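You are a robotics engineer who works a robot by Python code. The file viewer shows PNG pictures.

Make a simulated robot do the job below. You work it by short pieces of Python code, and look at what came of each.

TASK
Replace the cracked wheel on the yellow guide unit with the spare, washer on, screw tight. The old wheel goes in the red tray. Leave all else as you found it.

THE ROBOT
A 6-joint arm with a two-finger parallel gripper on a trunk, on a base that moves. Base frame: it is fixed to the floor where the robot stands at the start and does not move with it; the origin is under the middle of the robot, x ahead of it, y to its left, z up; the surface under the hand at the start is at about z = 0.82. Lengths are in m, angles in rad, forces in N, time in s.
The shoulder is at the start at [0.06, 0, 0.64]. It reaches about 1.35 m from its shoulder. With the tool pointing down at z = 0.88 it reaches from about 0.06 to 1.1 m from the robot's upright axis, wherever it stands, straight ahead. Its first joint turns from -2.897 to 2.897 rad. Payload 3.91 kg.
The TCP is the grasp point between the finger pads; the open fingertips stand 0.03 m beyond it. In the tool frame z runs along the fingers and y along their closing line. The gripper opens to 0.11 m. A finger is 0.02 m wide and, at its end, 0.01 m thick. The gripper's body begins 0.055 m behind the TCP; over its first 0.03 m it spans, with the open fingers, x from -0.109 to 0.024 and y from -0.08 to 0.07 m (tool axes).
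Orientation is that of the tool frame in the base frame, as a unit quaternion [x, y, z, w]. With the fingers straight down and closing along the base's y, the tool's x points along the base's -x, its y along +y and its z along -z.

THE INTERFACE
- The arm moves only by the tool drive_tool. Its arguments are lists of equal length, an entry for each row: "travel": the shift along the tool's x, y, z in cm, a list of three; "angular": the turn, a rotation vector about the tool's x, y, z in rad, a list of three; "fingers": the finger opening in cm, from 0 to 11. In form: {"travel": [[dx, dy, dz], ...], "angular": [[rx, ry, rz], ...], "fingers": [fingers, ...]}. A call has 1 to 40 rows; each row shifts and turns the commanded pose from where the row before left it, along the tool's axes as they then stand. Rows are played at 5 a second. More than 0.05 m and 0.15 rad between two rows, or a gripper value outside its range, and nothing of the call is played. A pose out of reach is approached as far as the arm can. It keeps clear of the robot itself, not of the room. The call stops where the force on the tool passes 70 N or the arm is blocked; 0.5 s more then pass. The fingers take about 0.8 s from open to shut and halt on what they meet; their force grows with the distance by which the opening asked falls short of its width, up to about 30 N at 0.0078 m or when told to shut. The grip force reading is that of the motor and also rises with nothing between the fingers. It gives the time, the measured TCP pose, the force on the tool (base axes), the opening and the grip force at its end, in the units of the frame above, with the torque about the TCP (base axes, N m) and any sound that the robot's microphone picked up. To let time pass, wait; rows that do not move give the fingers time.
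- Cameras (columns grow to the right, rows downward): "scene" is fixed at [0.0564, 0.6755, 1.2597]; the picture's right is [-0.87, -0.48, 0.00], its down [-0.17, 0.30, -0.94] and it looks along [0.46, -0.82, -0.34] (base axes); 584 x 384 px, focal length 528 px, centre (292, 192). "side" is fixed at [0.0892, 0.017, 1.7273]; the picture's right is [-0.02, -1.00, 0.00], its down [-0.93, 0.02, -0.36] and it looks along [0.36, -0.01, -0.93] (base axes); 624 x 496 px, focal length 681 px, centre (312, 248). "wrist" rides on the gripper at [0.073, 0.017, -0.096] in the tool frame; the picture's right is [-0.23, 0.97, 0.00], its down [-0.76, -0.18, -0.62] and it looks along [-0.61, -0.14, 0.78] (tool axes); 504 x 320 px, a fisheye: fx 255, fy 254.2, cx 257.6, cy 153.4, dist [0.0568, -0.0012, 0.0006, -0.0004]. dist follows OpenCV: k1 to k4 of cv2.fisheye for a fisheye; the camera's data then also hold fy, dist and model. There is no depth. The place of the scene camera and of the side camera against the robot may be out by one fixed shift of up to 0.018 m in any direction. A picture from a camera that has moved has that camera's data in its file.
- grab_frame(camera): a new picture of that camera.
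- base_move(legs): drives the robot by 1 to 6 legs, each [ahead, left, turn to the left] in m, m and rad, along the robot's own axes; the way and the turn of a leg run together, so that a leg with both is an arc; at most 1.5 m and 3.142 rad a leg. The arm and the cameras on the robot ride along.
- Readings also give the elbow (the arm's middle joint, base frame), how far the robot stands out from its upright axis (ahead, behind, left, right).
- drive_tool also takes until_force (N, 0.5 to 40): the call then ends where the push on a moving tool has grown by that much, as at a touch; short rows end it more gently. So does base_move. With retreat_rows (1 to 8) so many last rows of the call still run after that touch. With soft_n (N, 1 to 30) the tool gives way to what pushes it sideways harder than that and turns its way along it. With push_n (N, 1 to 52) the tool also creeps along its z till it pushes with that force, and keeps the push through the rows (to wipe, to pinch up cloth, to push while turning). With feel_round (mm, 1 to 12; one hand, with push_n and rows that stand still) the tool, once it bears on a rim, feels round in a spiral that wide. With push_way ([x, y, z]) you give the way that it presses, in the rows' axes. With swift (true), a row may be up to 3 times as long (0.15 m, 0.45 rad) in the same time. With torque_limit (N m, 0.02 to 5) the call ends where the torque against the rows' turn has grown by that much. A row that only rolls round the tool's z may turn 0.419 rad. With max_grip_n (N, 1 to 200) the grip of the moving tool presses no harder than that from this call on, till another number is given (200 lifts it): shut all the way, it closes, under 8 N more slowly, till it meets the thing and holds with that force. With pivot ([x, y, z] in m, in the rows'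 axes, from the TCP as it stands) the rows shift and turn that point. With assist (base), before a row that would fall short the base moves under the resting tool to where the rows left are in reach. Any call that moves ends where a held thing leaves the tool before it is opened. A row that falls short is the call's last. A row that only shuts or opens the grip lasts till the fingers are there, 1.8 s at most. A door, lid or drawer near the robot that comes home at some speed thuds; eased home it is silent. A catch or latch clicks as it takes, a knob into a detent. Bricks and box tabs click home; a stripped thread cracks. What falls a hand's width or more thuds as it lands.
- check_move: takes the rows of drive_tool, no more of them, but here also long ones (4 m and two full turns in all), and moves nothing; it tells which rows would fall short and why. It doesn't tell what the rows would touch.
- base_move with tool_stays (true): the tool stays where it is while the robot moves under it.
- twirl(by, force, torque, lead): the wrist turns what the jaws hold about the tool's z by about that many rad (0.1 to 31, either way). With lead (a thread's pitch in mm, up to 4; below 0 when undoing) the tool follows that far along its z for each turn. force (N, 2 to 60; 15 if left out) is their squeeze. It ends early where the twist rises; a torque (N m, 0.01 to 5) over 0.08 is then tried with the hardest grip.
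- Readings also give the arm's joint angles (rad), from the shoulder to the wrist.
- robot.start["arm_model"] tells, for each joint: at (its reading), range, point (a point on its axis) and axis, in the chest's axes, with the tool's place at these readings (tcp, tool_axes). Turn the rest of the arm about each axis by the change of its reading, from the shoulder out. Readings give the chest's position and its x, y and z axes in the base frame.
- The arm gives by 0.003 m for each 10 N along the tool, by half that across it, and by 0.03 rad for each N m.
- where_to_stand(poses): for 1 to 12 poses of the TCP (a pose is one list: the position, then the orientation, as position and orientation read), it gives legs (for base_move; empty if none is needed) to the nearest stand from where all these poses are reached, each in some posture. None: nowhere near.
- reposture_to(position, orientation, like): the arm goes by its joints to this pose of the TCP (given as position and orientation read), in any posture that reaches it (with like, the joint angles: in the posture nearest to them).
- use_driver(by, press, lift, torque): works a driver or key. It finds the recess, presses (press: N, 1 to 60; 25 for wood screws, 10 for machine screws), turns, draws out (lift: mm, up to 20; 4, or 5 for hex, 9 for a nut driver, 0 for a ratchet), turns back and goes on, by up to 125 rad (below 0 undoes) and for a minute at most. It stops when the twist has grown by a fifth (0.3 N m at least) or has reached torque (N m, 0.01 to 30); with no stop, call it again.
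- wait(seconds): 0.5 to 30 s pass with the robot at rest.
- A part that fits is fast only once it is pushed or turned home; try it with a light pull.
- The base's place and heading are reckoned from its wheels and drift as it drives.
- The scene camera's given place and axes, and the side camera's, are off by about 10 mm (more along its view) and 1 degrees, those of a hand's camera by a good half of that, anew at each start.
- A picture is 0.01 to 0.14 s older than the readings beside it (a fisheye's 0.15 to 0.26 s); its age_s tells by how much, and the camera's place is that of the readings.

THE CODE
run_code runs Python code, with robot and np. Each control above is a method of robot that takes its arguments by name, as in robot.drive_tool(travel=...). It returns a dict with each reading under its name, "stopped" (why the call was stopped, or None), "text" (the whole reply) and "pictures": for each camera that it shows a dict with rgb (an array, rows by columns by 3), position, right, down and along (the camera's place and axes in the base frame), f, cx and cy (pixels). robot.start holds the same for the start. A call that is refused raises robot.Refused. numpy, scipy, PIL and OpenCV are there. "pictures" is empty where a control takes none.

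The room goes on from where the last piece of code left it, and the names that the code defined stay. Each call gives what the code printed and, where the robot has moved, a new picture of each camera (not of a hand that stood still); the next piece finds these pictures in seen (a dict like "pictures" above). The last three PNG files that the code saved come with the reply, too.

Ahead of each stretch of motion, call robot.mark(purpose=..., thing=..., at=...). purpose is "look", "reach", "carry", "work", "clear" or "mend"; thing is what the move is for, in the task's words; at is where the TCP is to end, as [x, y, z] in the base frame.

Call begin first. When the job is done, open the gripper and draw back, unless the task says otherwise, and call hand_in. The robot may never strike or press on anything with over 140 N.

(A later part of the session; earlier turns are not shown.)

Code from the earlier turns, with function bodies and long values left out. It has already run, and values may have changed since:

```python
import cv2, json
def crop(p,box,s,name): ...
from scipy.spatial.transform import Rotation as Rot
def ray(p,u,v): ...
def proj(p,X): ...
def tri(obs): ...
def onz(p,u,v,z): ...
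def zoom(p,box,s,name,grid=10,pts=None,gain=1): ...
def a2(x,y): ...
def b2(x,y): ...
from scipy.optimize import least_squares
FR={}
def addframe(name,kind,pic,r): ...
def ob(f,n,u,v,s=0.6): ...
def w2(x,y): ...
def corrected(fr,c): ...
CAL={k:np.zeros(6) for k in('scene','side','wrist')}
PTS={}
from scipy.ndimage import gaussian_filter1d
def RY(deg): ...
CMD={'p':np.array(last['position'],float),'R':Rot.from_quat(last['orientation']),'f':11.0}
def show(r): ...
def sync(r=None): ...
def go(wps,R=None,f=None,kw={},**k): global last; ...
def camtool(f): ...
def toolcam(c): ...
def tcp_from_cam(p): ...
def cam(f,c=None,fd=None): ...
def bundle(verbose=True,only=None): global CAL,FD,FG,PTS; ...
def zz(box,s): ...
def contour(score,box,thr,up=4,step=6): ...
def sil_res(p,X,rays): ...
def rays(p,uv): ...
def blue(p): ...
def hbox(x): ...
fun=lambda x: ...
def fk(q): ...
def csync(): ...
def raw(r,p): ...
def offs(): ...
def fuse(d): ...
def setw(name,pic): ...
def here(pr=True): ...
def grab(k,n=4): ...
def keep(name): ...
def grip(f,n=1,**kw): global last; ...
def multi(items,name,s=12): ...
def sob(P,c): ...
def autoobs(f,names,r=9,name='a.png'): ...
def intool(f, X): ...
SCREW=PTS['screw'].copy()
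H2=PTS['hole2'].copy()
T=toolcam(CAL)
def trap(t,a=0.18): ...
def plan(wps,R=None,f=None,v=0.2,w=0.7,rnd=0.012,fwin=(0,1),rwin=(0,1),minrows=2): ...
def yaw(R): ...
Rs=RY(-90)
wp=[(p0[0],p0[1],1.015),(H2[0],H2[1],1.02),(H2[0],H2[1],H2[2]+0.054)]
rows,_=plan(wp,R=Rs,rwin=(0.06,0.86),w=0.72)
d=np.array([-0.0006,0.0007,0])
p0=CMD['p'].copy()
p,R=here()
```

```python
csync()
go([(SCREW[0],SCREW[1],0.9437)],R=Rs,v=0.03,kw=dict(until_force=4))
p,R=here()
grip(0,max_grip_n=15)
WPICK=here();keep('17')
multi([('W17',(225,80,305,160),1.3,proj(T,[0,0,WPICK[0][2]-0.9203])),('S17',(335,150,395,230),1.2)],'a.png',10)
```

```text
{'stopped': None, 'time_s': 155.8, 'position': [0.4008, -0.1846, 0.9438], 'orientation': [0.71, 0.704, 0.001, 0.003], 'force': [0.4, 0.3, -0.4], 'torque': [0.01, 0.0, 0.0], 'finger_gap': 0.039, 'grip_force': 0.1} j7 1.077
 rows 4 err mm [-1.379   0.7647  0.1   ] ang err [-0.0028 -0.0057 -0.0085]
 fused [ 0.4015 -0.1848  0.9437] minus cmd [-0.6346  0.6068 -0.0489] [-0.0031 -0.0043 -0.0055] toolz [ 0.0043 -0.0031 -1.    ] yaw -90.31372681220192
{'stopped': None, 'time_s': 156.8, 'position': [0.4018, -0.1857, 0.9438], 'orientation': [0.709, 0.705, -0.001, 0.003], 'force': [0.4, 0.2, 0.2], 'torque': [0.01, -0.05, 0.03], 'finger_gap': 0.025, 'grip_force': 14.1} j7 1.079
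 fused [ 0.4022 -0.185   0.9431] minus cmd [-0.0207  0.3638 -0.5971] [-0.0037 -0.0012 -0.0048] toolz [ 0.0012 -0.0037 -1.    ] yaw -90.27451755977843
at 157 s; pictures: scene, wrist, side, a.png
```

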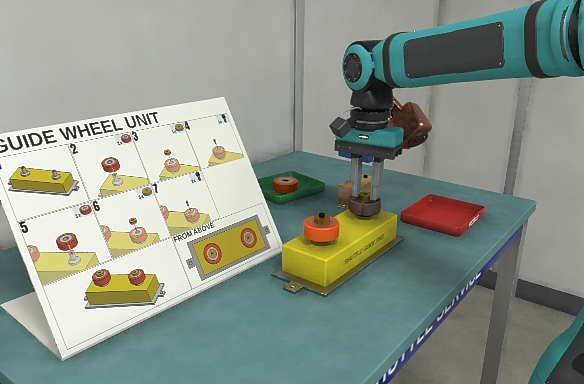

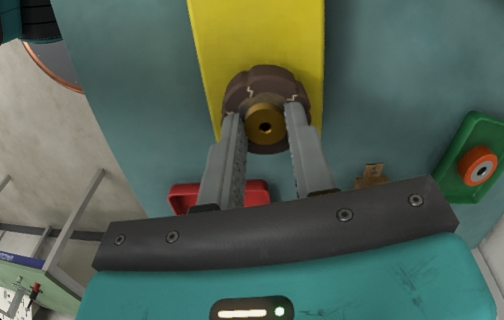

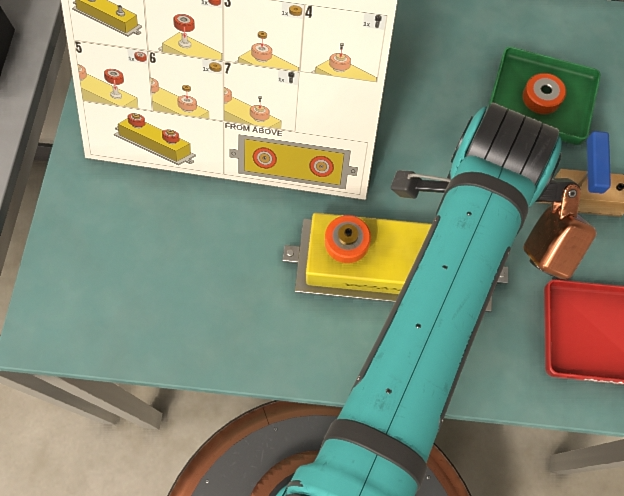

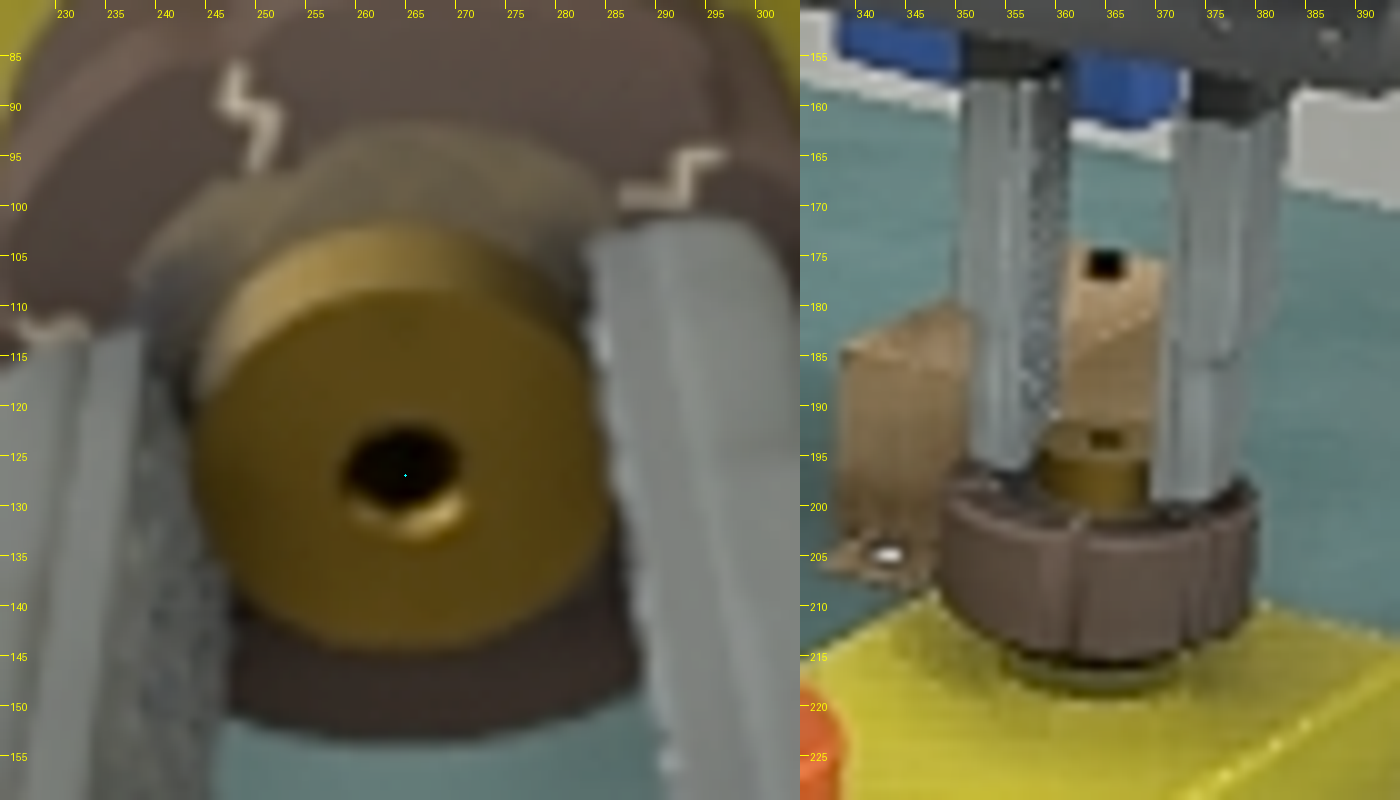

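```python
WP=(PTS['screw']+PTS['screwg'])/2
robot.mark(purpose='carry',thing='washer',at=[float(WP[0]),float(WP[1]),0.905])
csync();p0=CMD['p'].copy()
go([(p0[0],p0[1],0.967),(WP[0],WP[1],0.967),(WP[0],WP[1],0.917)],R=Rs,v=0.11,rnd=0.007)
p,R=here();keep('18')
multi([('W18',(215,80,315,200),1.3),('S18',(300,140,390,260),1.2)],'a.png',8)
```

```text
{'stopped': None, 'time_s': 159.3, 'position': [0.4116, -0.1168, 0.918], 'orientation': [0.706, 0.708, 0.0, -0.003], 'force': [-0.6, -0.3, -0.2], 'torque': [0.03, 0.01, 0.0], 'finger_gap': 0.025, 'grip_force': 13.6} j7 1.248
 rows 10 err mm [-0.4924 -0.4563  1.    ] ang err [0.0042 0.0042 0.0028]
 fused [ 0.4121 -0.1162  0.9173] minus cmd [0.0092 0.1056 0.2617] [0.0014 0.0042 0.0025] toolz [-0.0042  0.0014 -1.    ] yaw -89.8591407691212
at 159 s; pictures: scene, wrist, side, a.png
```

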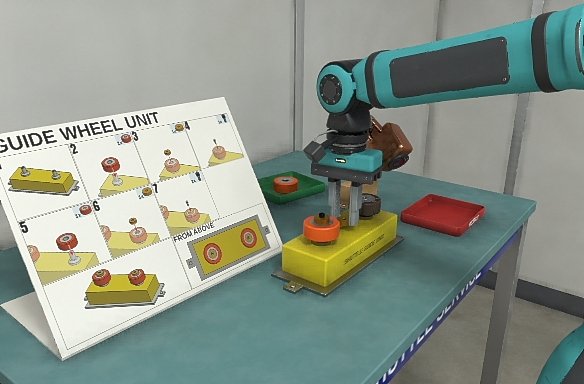

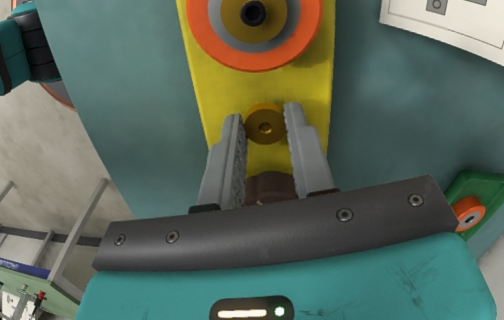

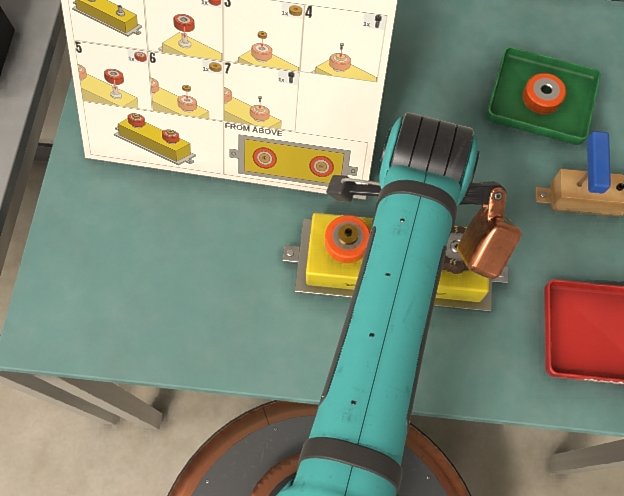

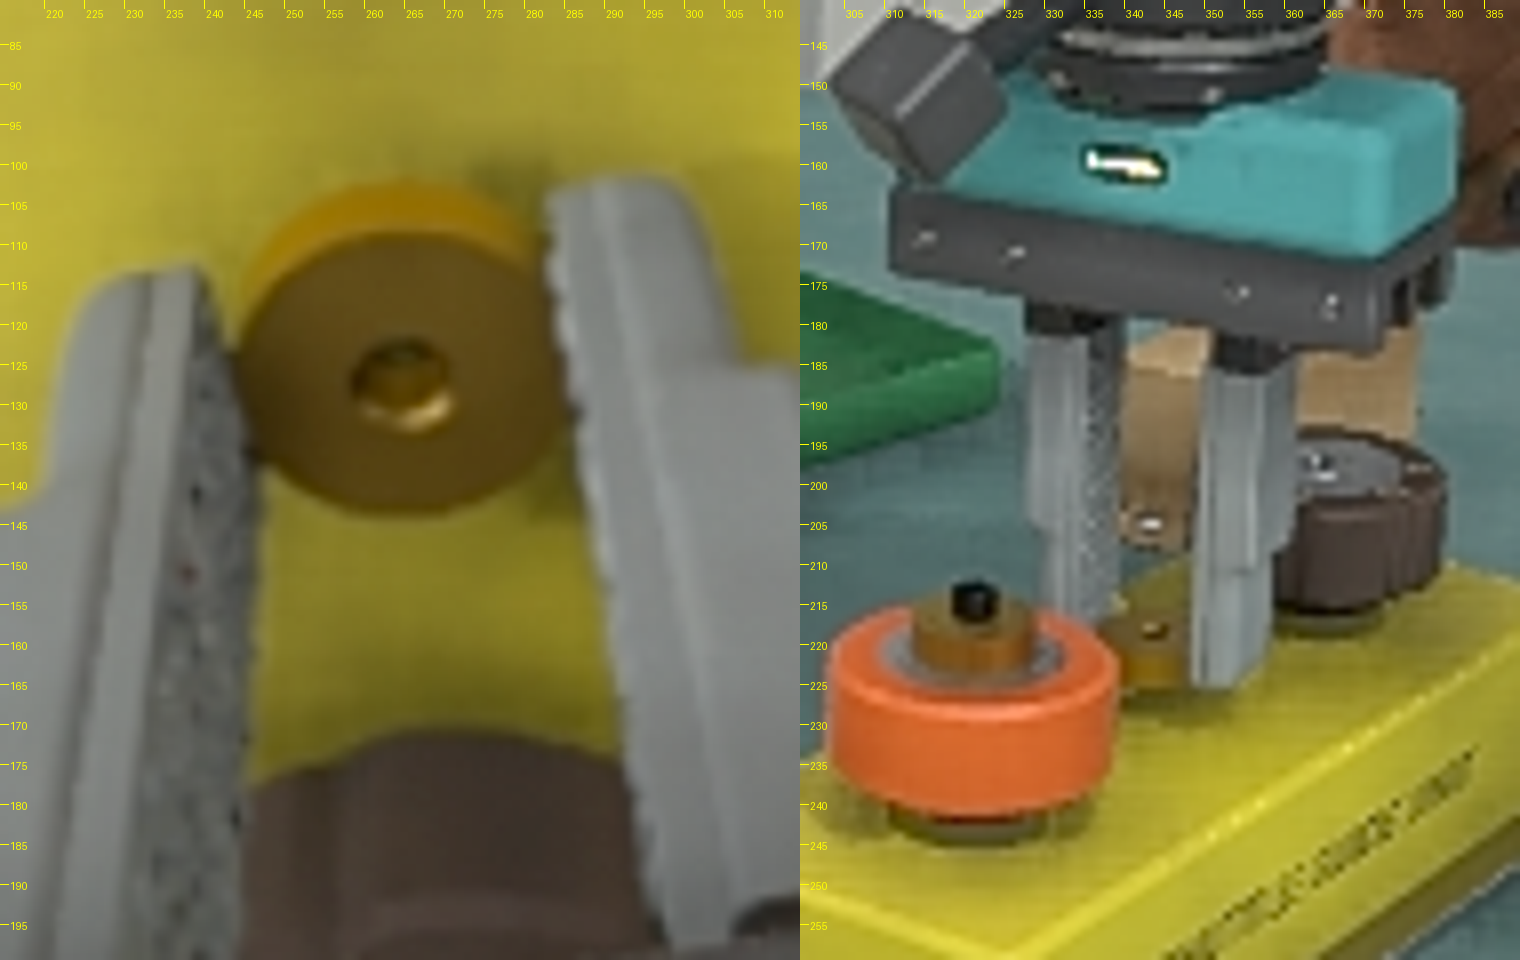

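```python
csync();p0=CMD['p'].copy()
go([(p0[0],p0[1],0.902)],v=0.015,kw=dict(until_force=3.5))
WPARK=here();keep('19')
multi([('W19',(215,80,315,200),1.3),('S19',(300,140,390,260),1.2)],'a.png',8)
Dc=cam('D0');Sc=cam('S0')
print('red tray rim',[onz(Sc,*a2(*q),0.841) for q in[(808,462),(950,371),(1226,428),(1095,542)]])
print('green rim',[onz(Dc,*b2(*q),0.841) for q in[(790,330),(868,66),(1243,160),(1180,438)]])
```

```text
{'stopped': "stopped in row 7: the force on the tool changed by as much as was asked; the commanded pose now lies on the row's line, as far along as the tool got", 'time_s': 161.2, 'position': [0.411, -0.1184, 0.9084], 'orientation': [0.706, 0.708, -0.001, -0.002], 'force': [-0.7, -0.1, -0.2], 'torque': [-0.05, -0.01, -0.03], 'finger_gap': 0.025, 'grip_force': 13.4} j7 1.244
 rows 8 err mm [-1.1016 -2.1619  6.4   ] ang err [-0.     -0.      0.0004]
 fused [ 0.4128 -0.1176  0.9071] minus cmd [ 1.7879  0.8418 -1.3235] [-0.0006  0.0007  0.0009] toolz [-0.005   0.0008 -1.    ] yaw -89.78481023602028
red tray rim [array([ 0.3734, -0.3213,  0.841 ]), array([ 0.3534, -0.4589,  0.841 ]), array([ 0.2312, -0.4487,  0.841 ]), array([ 0.2512, -0.2984,  0.841 ])]
green rim [array([ 0.6421, -0.2706,  0.841 ]), array([ 0.7599, -0.3158,  0.841 ]), array([ 0.7112, -0.4535,  0.841 ]), array([ 0.591 , -0.4079,  0.841 ])]
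at 161 s; pictures: scene, wrist, side, a.png
```

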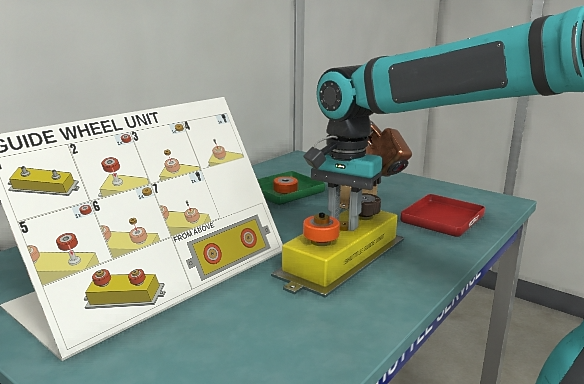

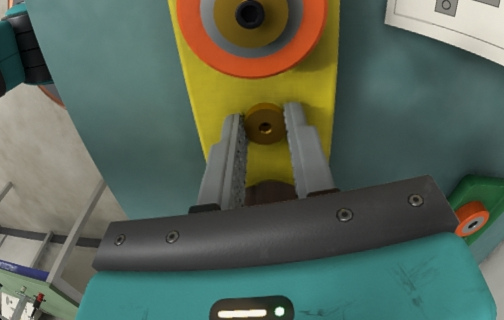

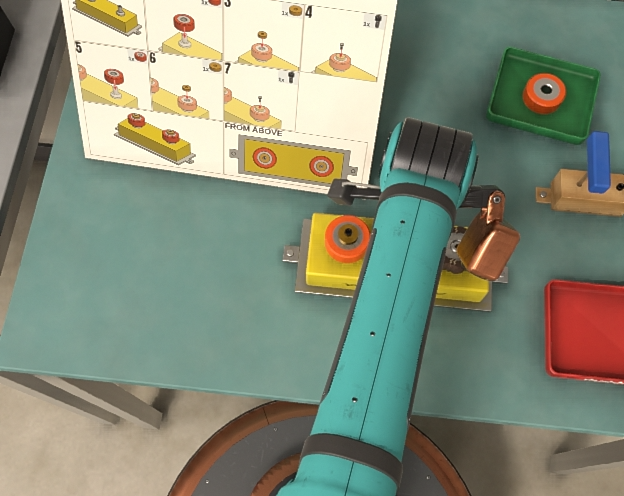

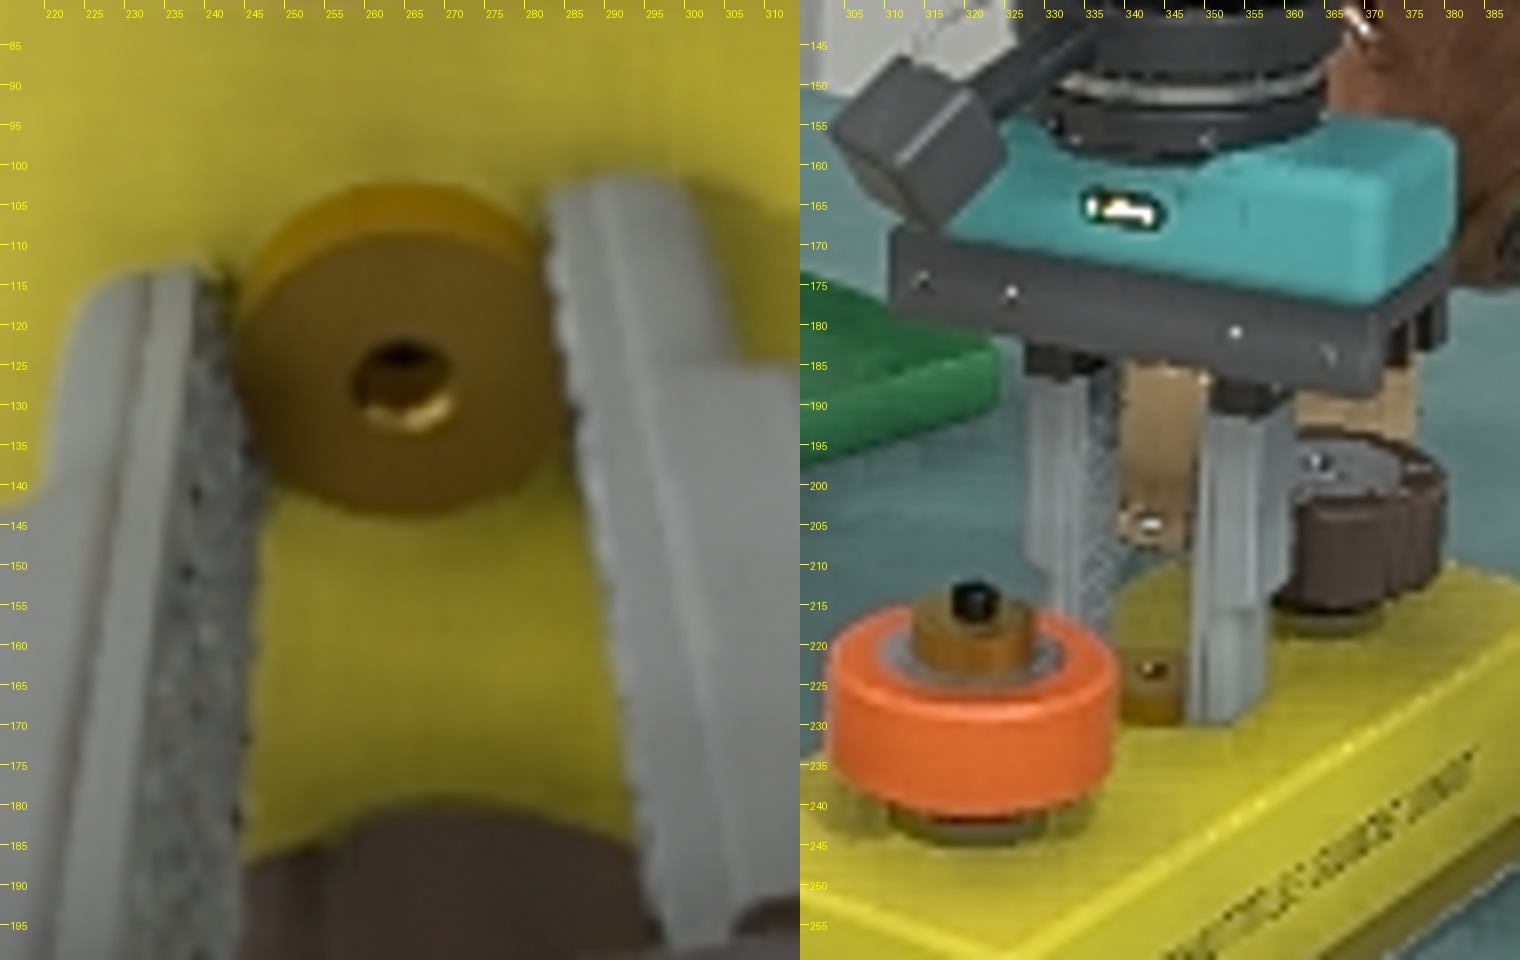

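```python
robot.mark(purpose='clear',thing='washer',at=[float(WP[0]),float(WP[1]),0.915])
grip(7.6)
csync();p0=CMD['p'].copy()
robot.mark(purpose='reach',thing='cracked wheel',at=[float(SCREW[0]),float(SCREW[1]),0.919])
go([(p0[0]-0.004,p0[1]-0.01,0.919),(SCREW[0],SCREW[1],0.919)],R=Rs,v=0.1,rnd=0.007)
p,R=here()
grip(0,max_grip_n=25)
OPICK=here();keep('20')
multi([('W20',(195,70,335,200),1.3),('S20',(320,120,410,250),1.2)],'a.png',7)
```

```text
{'stopped': None, 'time_s': 162.1, 'position': [0.4109, -0.1185, 0.9083], 'orientation': [0.706, 0.708, -0.002, -0.002], 'force': [-0.3, -0.5, 0.1], 'torque': [0.01, -0.02, 0.01], 'finger_gap': 0.0759, 'grip_force': 0.1} j7 1.246
{'stopped': None, 'time_s': 163.7, 'position': [0.4003, -0.1859, 0.9203], 'orientation': [0.706, 0.708, 0.001, 0.002], 'force': [0.0, -0.6, -0.3], 'torque': [0.01, -0.01, 0.02], 'finger_gap': 0.0759, 'grip_force': 0.0} j7 1.065
 rows 6 err mm [-1.879  -0.5353  1.3   ] ang err [-0.0014 -0.0042  0.0028]
 fused [ 0.401  -0.1856  0.9201] minus cmd [-1.2203 -0.2546  1.0808] [-0.0008 -0.0045  0.0025] toolz [ 0.0045 -0.0008 -1.    ] yaw -89.85859161377807
{'stopped': None, 'time_s': 164.7, 'position': [0.4002, -0.1857, 0.9206], 'orientation': [0.709, 0.706, 0.001, 0.003], 'force': [3.6, -0.9, 0.6], 'torque': [-0.01, -0.07, 0.03], 'finger_gap': 0.0579, 'grip_force': 24.0} j7 1.073
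 fused [ 0.4018 -0.1854  0.9206] minus cmd [-0.4258 -0.0559  1.5559] [-0.0025 -0.0067 -0.0036] toolz [ 0.0067 -0.0025 -1.    ] yaw -90.20390731054552
at 165 s; pictures: scene, wrist, side, a.png
```

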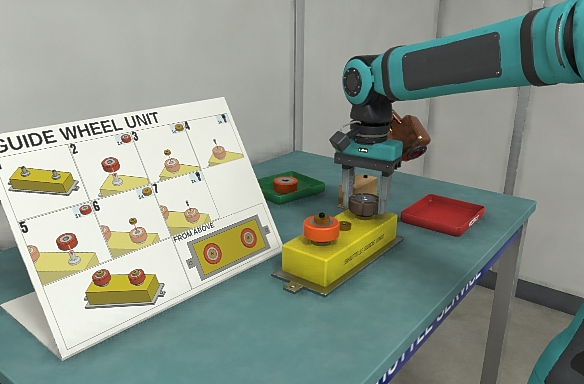

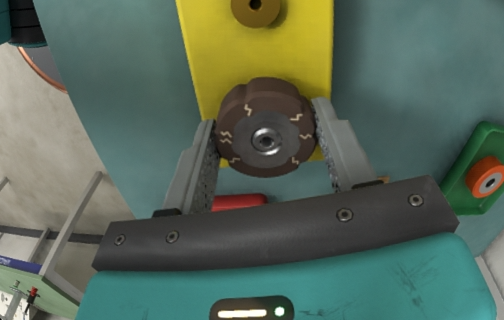

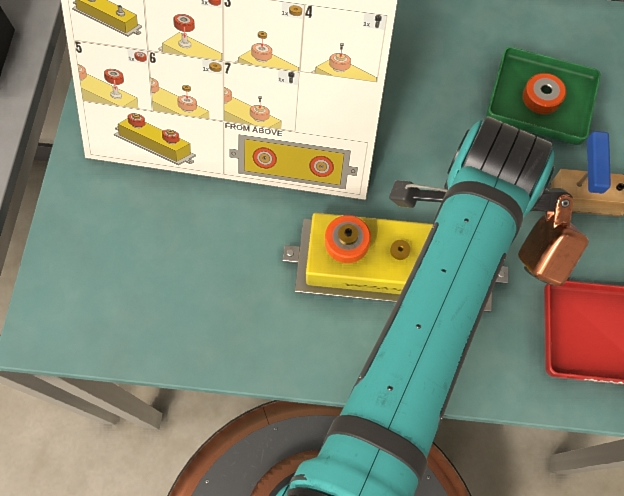

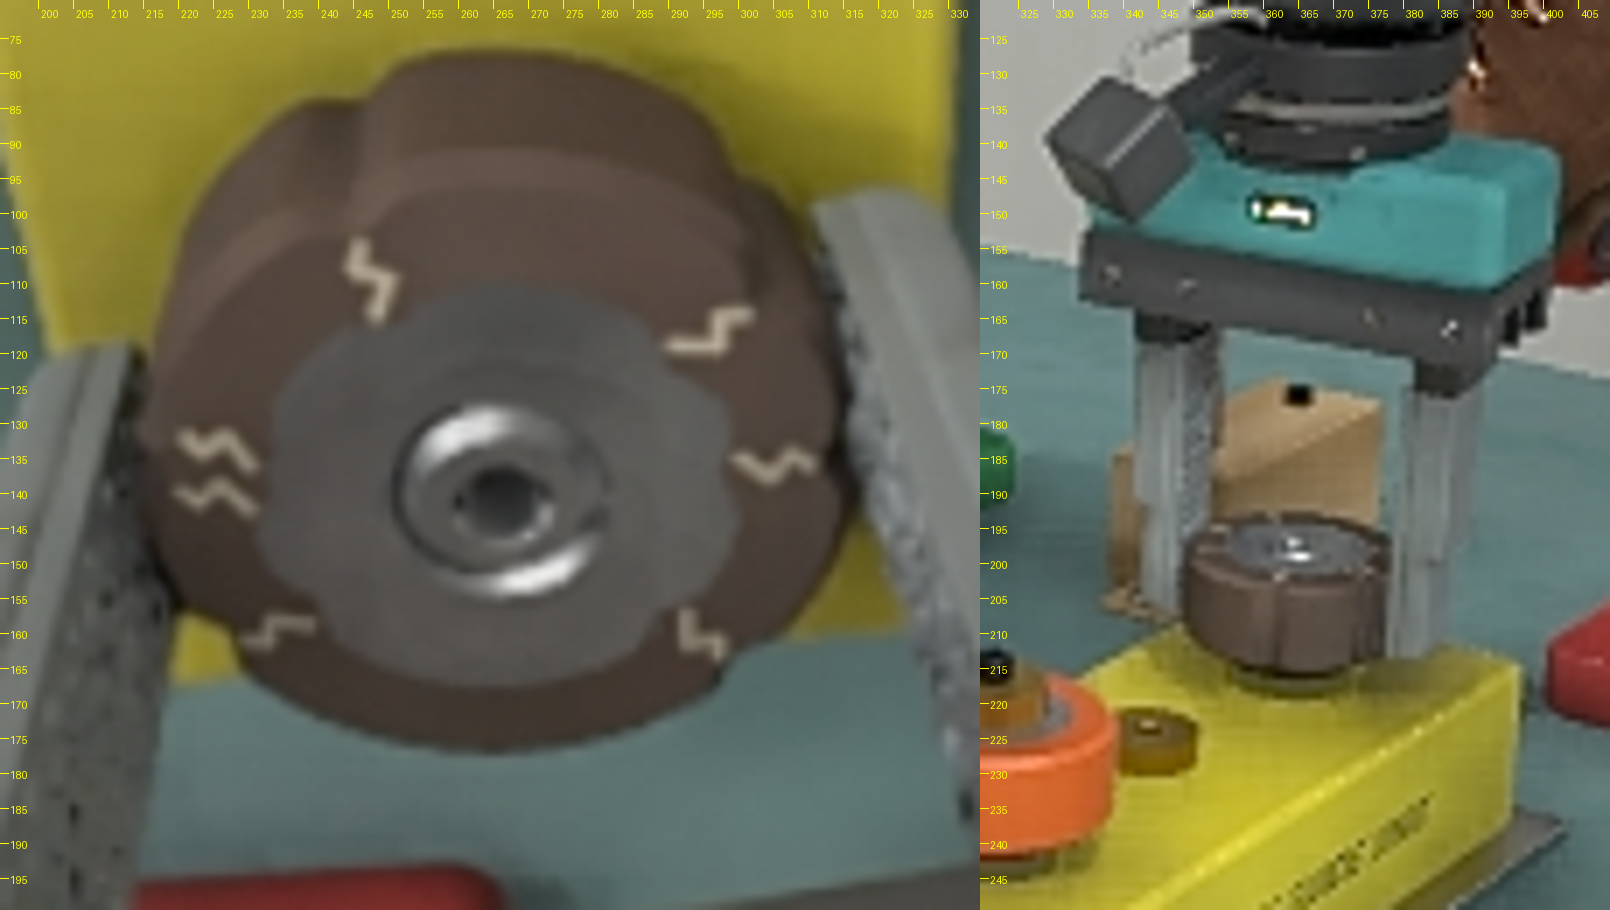

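```python
RED=np.array([0.303,-0.382])
robot.mark(purpose='carry',thing='cracked wheel',at=[0.303,-0.382,0.859])
csync();p0=CMD['p'].copy()
go([p0+[0.0005,0,0.004],p0+[0.0005,0,0.036]],v=0.035,rnd=0,kw=dict(until_force=15))
p,R=here();keep('21')
multi([('W21',(195,60,335,190),1.3),('S21',(320,120,410,250),1.2)],'a.png',7)
```

```text
{'stopped': None, 'time_s': 167.0, 'position': [0.4002, -0.1848, 0.9554], 'orientation': [0.709, 0.706, 0.0, 0.002], 'force': [0.4, -0.5, -1.3], 'torque': [-0.01, 0.04, -0.02], 'finger_gap': 0.0579, 'grip_force': 23.1} j7 1.073
 rows 8 err mm [-2.0532  0.6206 -1.1559] ang err [-0.0003  0.0039 -0.0007]
 fused [ 0.4008 -0.1849  0.9546] minus cmd [-1.5024  0.4865 -1.92  ] [0.0008 0.0031 0.0002] toolz [ 0.0036 -0.0017 -1.    ] yaw -90.19441634244247
at 167 s; pictures: scene, wrist, side, a.png
```

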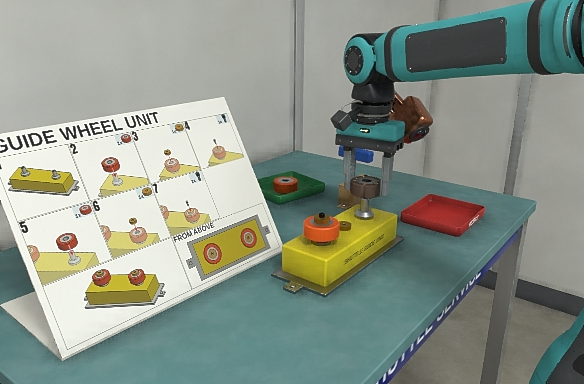

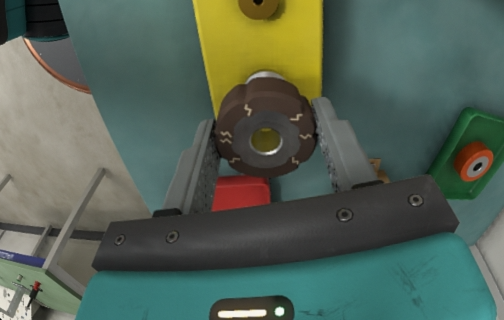

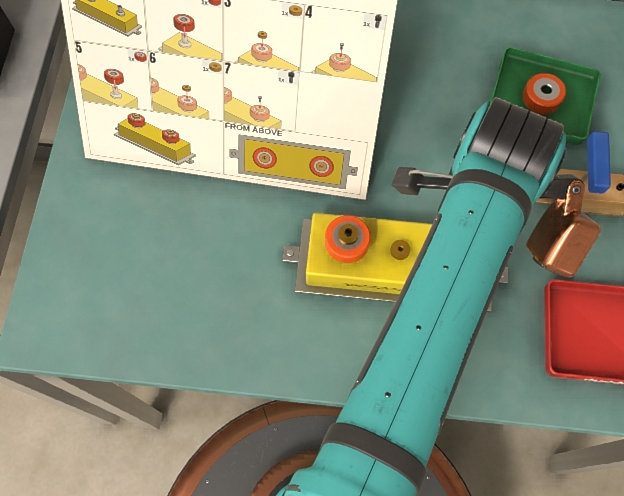

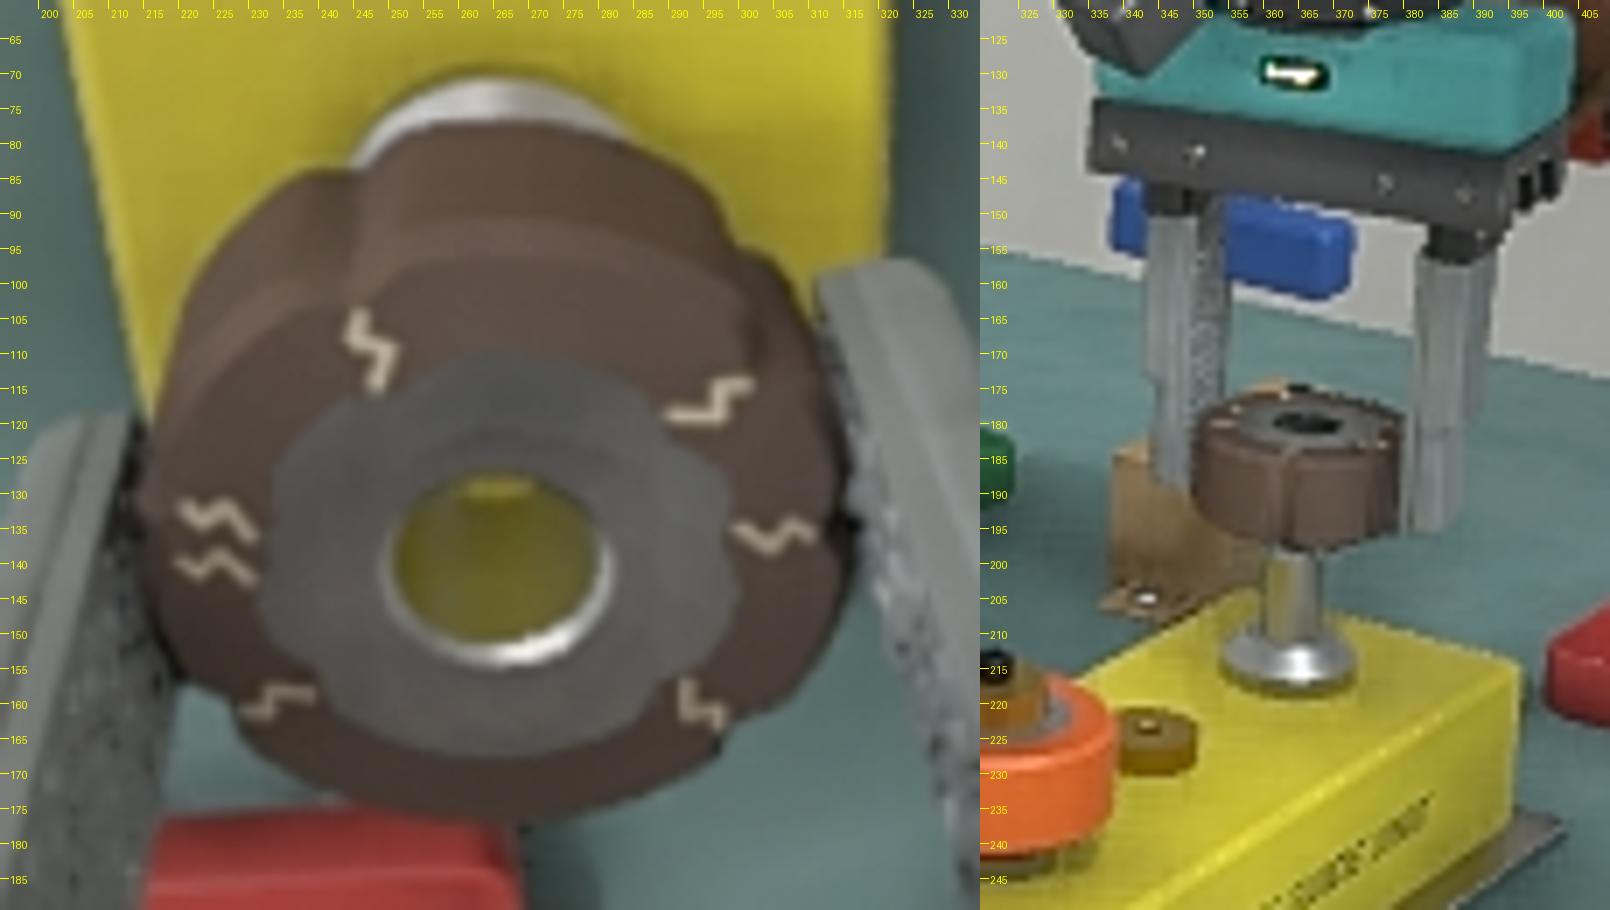

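```python
csync();p0=CMD['p'].copy()
go([p0+[0,0,0.012],(RED[0],RED[1],0.945),(RED[0],RED[1],0.868)],R=RY(-95),v=0.18)
csync();p0=CMD['p'].copy()
go([(p0[0],p0[1],0.85)],v=0.018,kw=dict(until_force=4))
p,R=here();keep('22')
multi([('D22',(425,215,495,285),1.),('S22',(330,170,400,240),1.2)],'a.png',10)
```

```text
{'stopped': None, 'time_s': 169.9, 'position': [0.3027, -0.3827, 0.869], 'orientation': [0.737, 0.676, 0.001, 0.001], 'force': [0.7, 0.2, -1.3], 'torque': [-0.03, 0.02, -0.01], 'finger_gap': 0.0579, 'grip_force': 23.7} j7 0.648
 rows 13 err mm [-0.3 -0.7  1. ] ang err [-0.0001 -0.0028  0.001 ]
{'stopped': "stopped in row 7: the force on the tool changed by as much as was asked; the commanded pose now lies on the row's line, as far along as the tool got", 'time_s': 171.8, 'position': [0.3028, -0.3811, 0.8565], 'orientation': [0.737, 0.676, 0.001, 0.001], 'force': [0.1, -0.3, -1.7], 'torque': [0.0, 0.01, -0.05], 'finger_gap': 0.0579, 'grip_force': 24.0} j7 0.651
 rows 8 err mm [-0.7856  1.3917  6.5   ] ang err [ 0.0009 -0.0008  0.0002]
 fused [ 0.3045 -0.3808  0.8558] minus cmd [ 1.6705  0.3409 -0.7072] [ 0.0008  0.0018 -0.0001] toolz [ 0.0011  0.0007 -1.    ] yaw -94.9517340060685
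at 172 s; pictures: scene, wrist, side, a.png
```

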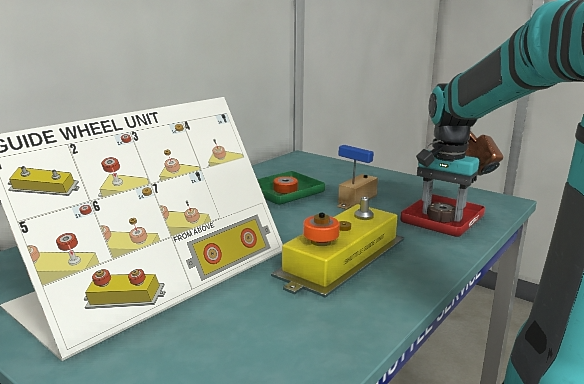

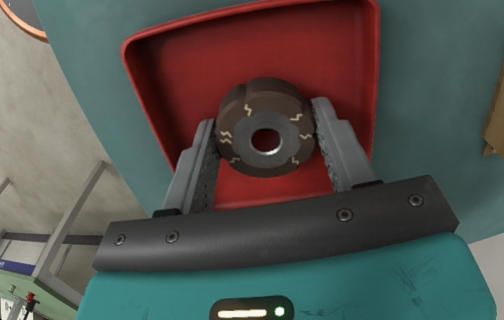

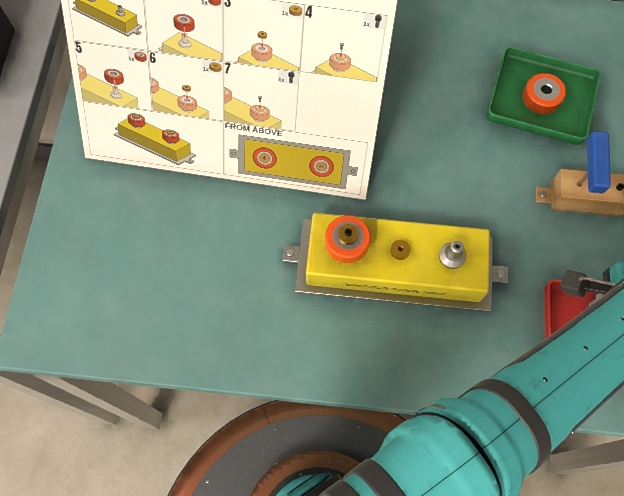

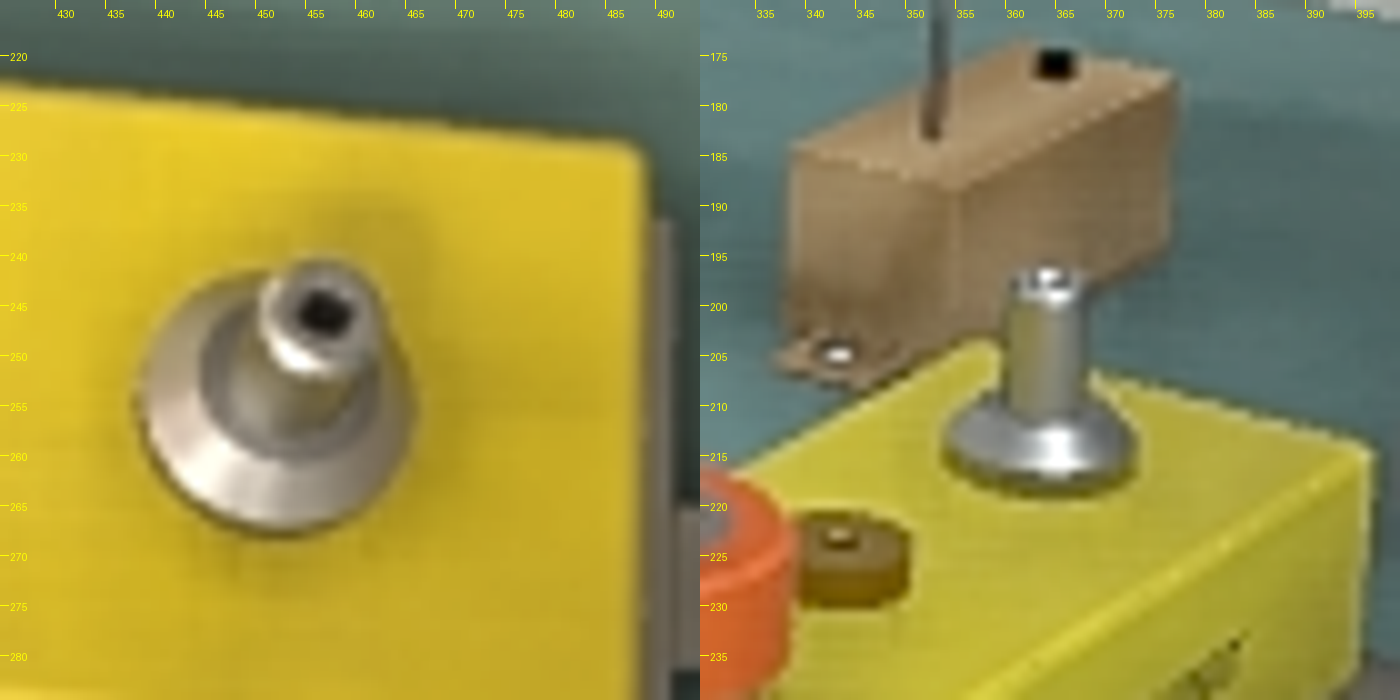

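```python
SP=PTS['spare'].copy()
robot.mark(purpose='clear',thing='cracked wheel',at=[0.304,-0.381,0.93])
grip(7.6)
csync();p0=CMD['p'].copy()
robot.mark(purpose='reach',thing='spare wheel',at=[float(SP[0]),float(SP[1]),0.857])
go([(p0[0],p0[1],0.94),(0.38,-0.375,1.012),(0.63,-0.365,1.012),(SP[0],SP[1],0.96),(SP[0],SP[1],0.892)],R=Rs,v=0.2,rnd=0.018)
p,R=here();keep('23')
print(proj(cam('W23'),SP))
multi([('W23',(205,55,325,175),1.2,proj(cam('W23'),SP)),('S23',(245,100,335,220),1.2)],'a.png',7)
```

```text
{'stopped': None, 'time_s': 172.3, 'position': [0.3026, -0.3814, 0.8572], 'orientation': [0.737, 0.676, 0.001, -0.001], 'force': [0.1, -0.2, 0.0], 'torque': [0.0, -0.01, -0.01], 'finger_gap': 0.0759, 'grip_force': 0.1} j7 0.649
{'stopped': None, 'time_s': 177.2, 'position': [0.6737, -0.3645, 0.8948], 'orientation': [0.709, 0.705, 0.001, -0.002], 'force': [-0.4, 0.6, 0.2], 'torque': [0.01, 0.03, -0.02], 'finger_gap': 0.0759, 'grip_force': 0.1} j7 1.038
 rows 22 err mm [-1.3447 -1.9954  2.8   ] ang err [ 0.0042  0.0014 -0.0057]
 fused [ 0.6739 -0.364   0.8957] minus cmd [-1.1379 -1.4941  3.6884] [ 0.0024  0.0002 -0.0056] toolz [-0.0002  0.0024 -1.    ] yaw -90.31857108874502
[[265.4591 105.1236]]
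at 177 s; pictures: scene, wrist, side, a.png
```

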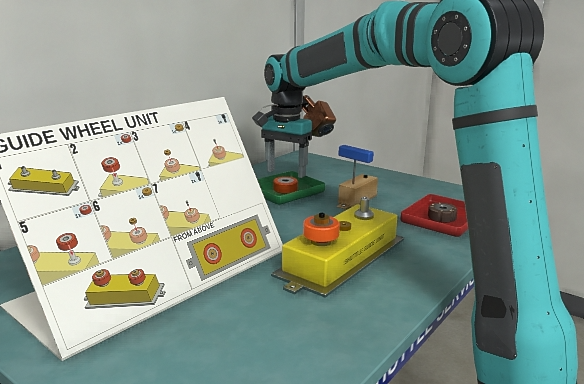

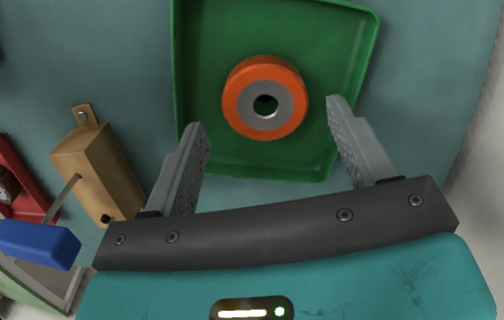

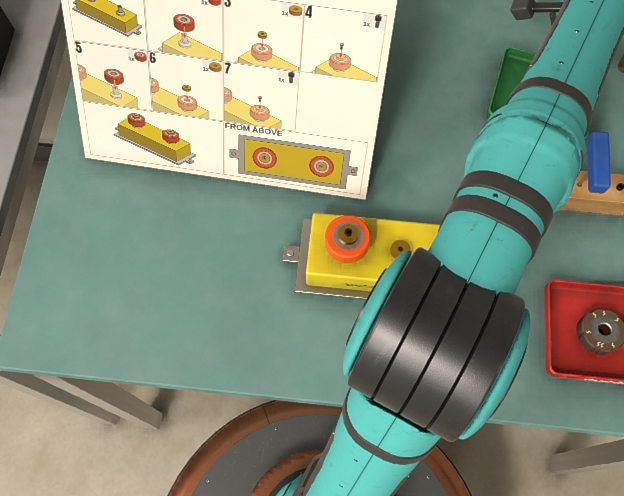

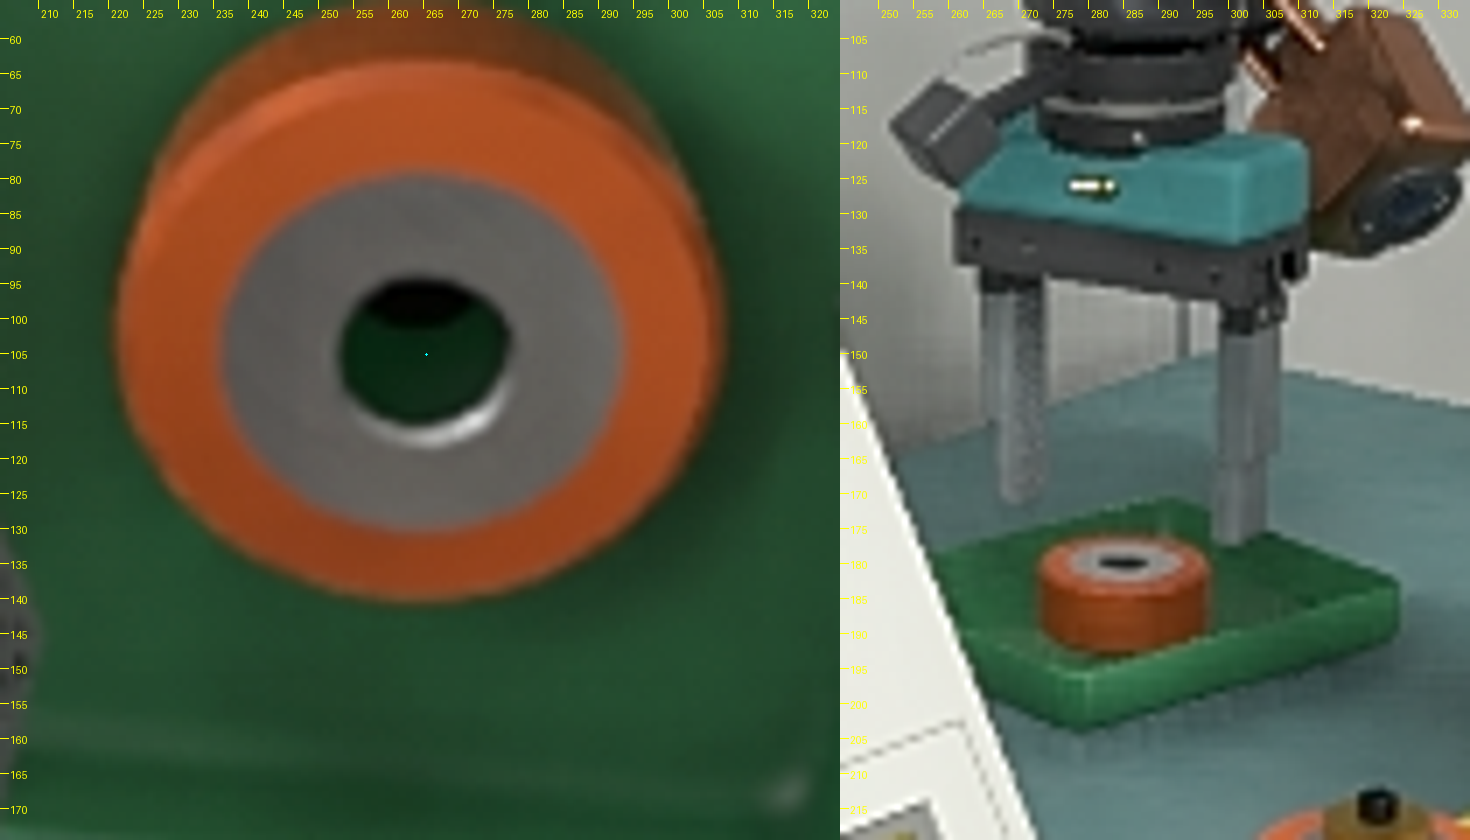

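```python
X=onz(cam('W23'),264.9,105.8,0.8475);print(X)
csync()
go([(X[0],X[1],0.857)],R=Rs,v=0.07)
here()
grip(0,max_grip_n=25)
SPICK=here();keep('24')
multi([('W24',(195,70,335,200),1.2),('S24',(245,100,335,230),1.2)],'a.png',7)
def circfit(f,box,r0,z0,score,thr,fixr=None,C=None):
    C=C or toolcam(CAL)
    c=contour(score,box,thr);Rr=rays(C,c)
    def res(x):
        P=C['position']+Rr*((x[2]-C['position'][2])/Rr[:,2])[:,None]
        return np.r_[(np.hypot(P[:,0]-x[0],P[:,1]-x[1])-x[3])/0.0003,[(x[3]-fixr)/1e-6] if fixr else [(x[2]-z0)/1e-6]]
    s=least_squares(res,[0,0,z0,r0],x_scale=.001,loss='soft_l1');return s.x,np.std(s.fun)
def hub(f,seed):
    a=FR[f][1]['rgb'].astype(float);sc=-(a[...,0]-a[...,2])
    lev=np.percentile(sc[seed[1]-36:seed[1]+36,seed[0]-44:seed[0]+44],12)/2
    n,lab=cv2.connectedComponents((sc>lev).astype(np.uint8));m=cv2.dilate((lab==lab[seed[1],seed[0]+22]).astype(np.uint8),np.ones((7,7)))
    return np.where(m>0,sc,2*lev),lev
h23=circfit('W23',(215,60,315,150),.019,0.8957-0.8475,*hub('W23',(265,105)));print(h23)
h24=circfit('W24',(215,95,315,185),.019,SPICK[0][2]-0.8475,*hub('W24',(265,140)));print(h24)
```

```text
[ 0.6745 -0.3632  0.8475]
{'stopped': None, 'time_s': 178.7, 'position': [0.6753, -0.3651, 0.8571], 'orientation': [0.706, 0.708, 0.001, -0.002], 'force': [-0.2, 0.2, -0.2], 'torque': [-0.02, -0.05, 0.01], 'finger_gap': 0.0759, 'grip_force': 0.0} j7 1.031
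 rows 5 err mm [ 0.7811 -1.9101  0.1   ] ang err [0.0042 0.0014 0.0028]
 fused [ 0.6748 -0.3635  0.8576] minus cmd [ 0.2429 -0.27    0.5657] [0.0029 0.0006 0.003 ] toolz [-0.0006  0.0029 -1.    ] yaw -89.82911885437677
{'stopped': None, 'time_s': 180.4, 'position': [0.6754, -0.3653, 0.857], 'orientation': [0.706, 0.708, 0.0, 0.0], 'force': [0.4, 0.4, 0.0], 'torque': [-0.03, 0.02, 0.03], 'finger_gap': 0.0575, 'grip_force': 23.9} j7 1.033
 fused [ 0.6747 -0.364   0.857 ] minus cmd [ 0.1405 -0.7945  0.0456] [-0.001   0.0007  0.0026] toolz [-0.0007 -0.001  -1.    ] yaw -89.85005958442936
(array([0.0003, 0.0004, 0.0482, 0.0195]), np.float64(0.3291820019921721))
(array([-0.0001, -0.0005,  0.0095,  0.0197]), np.float64(0.2972824109772092))
at 180 s; pictures: scene, wrist, side, a.png
```

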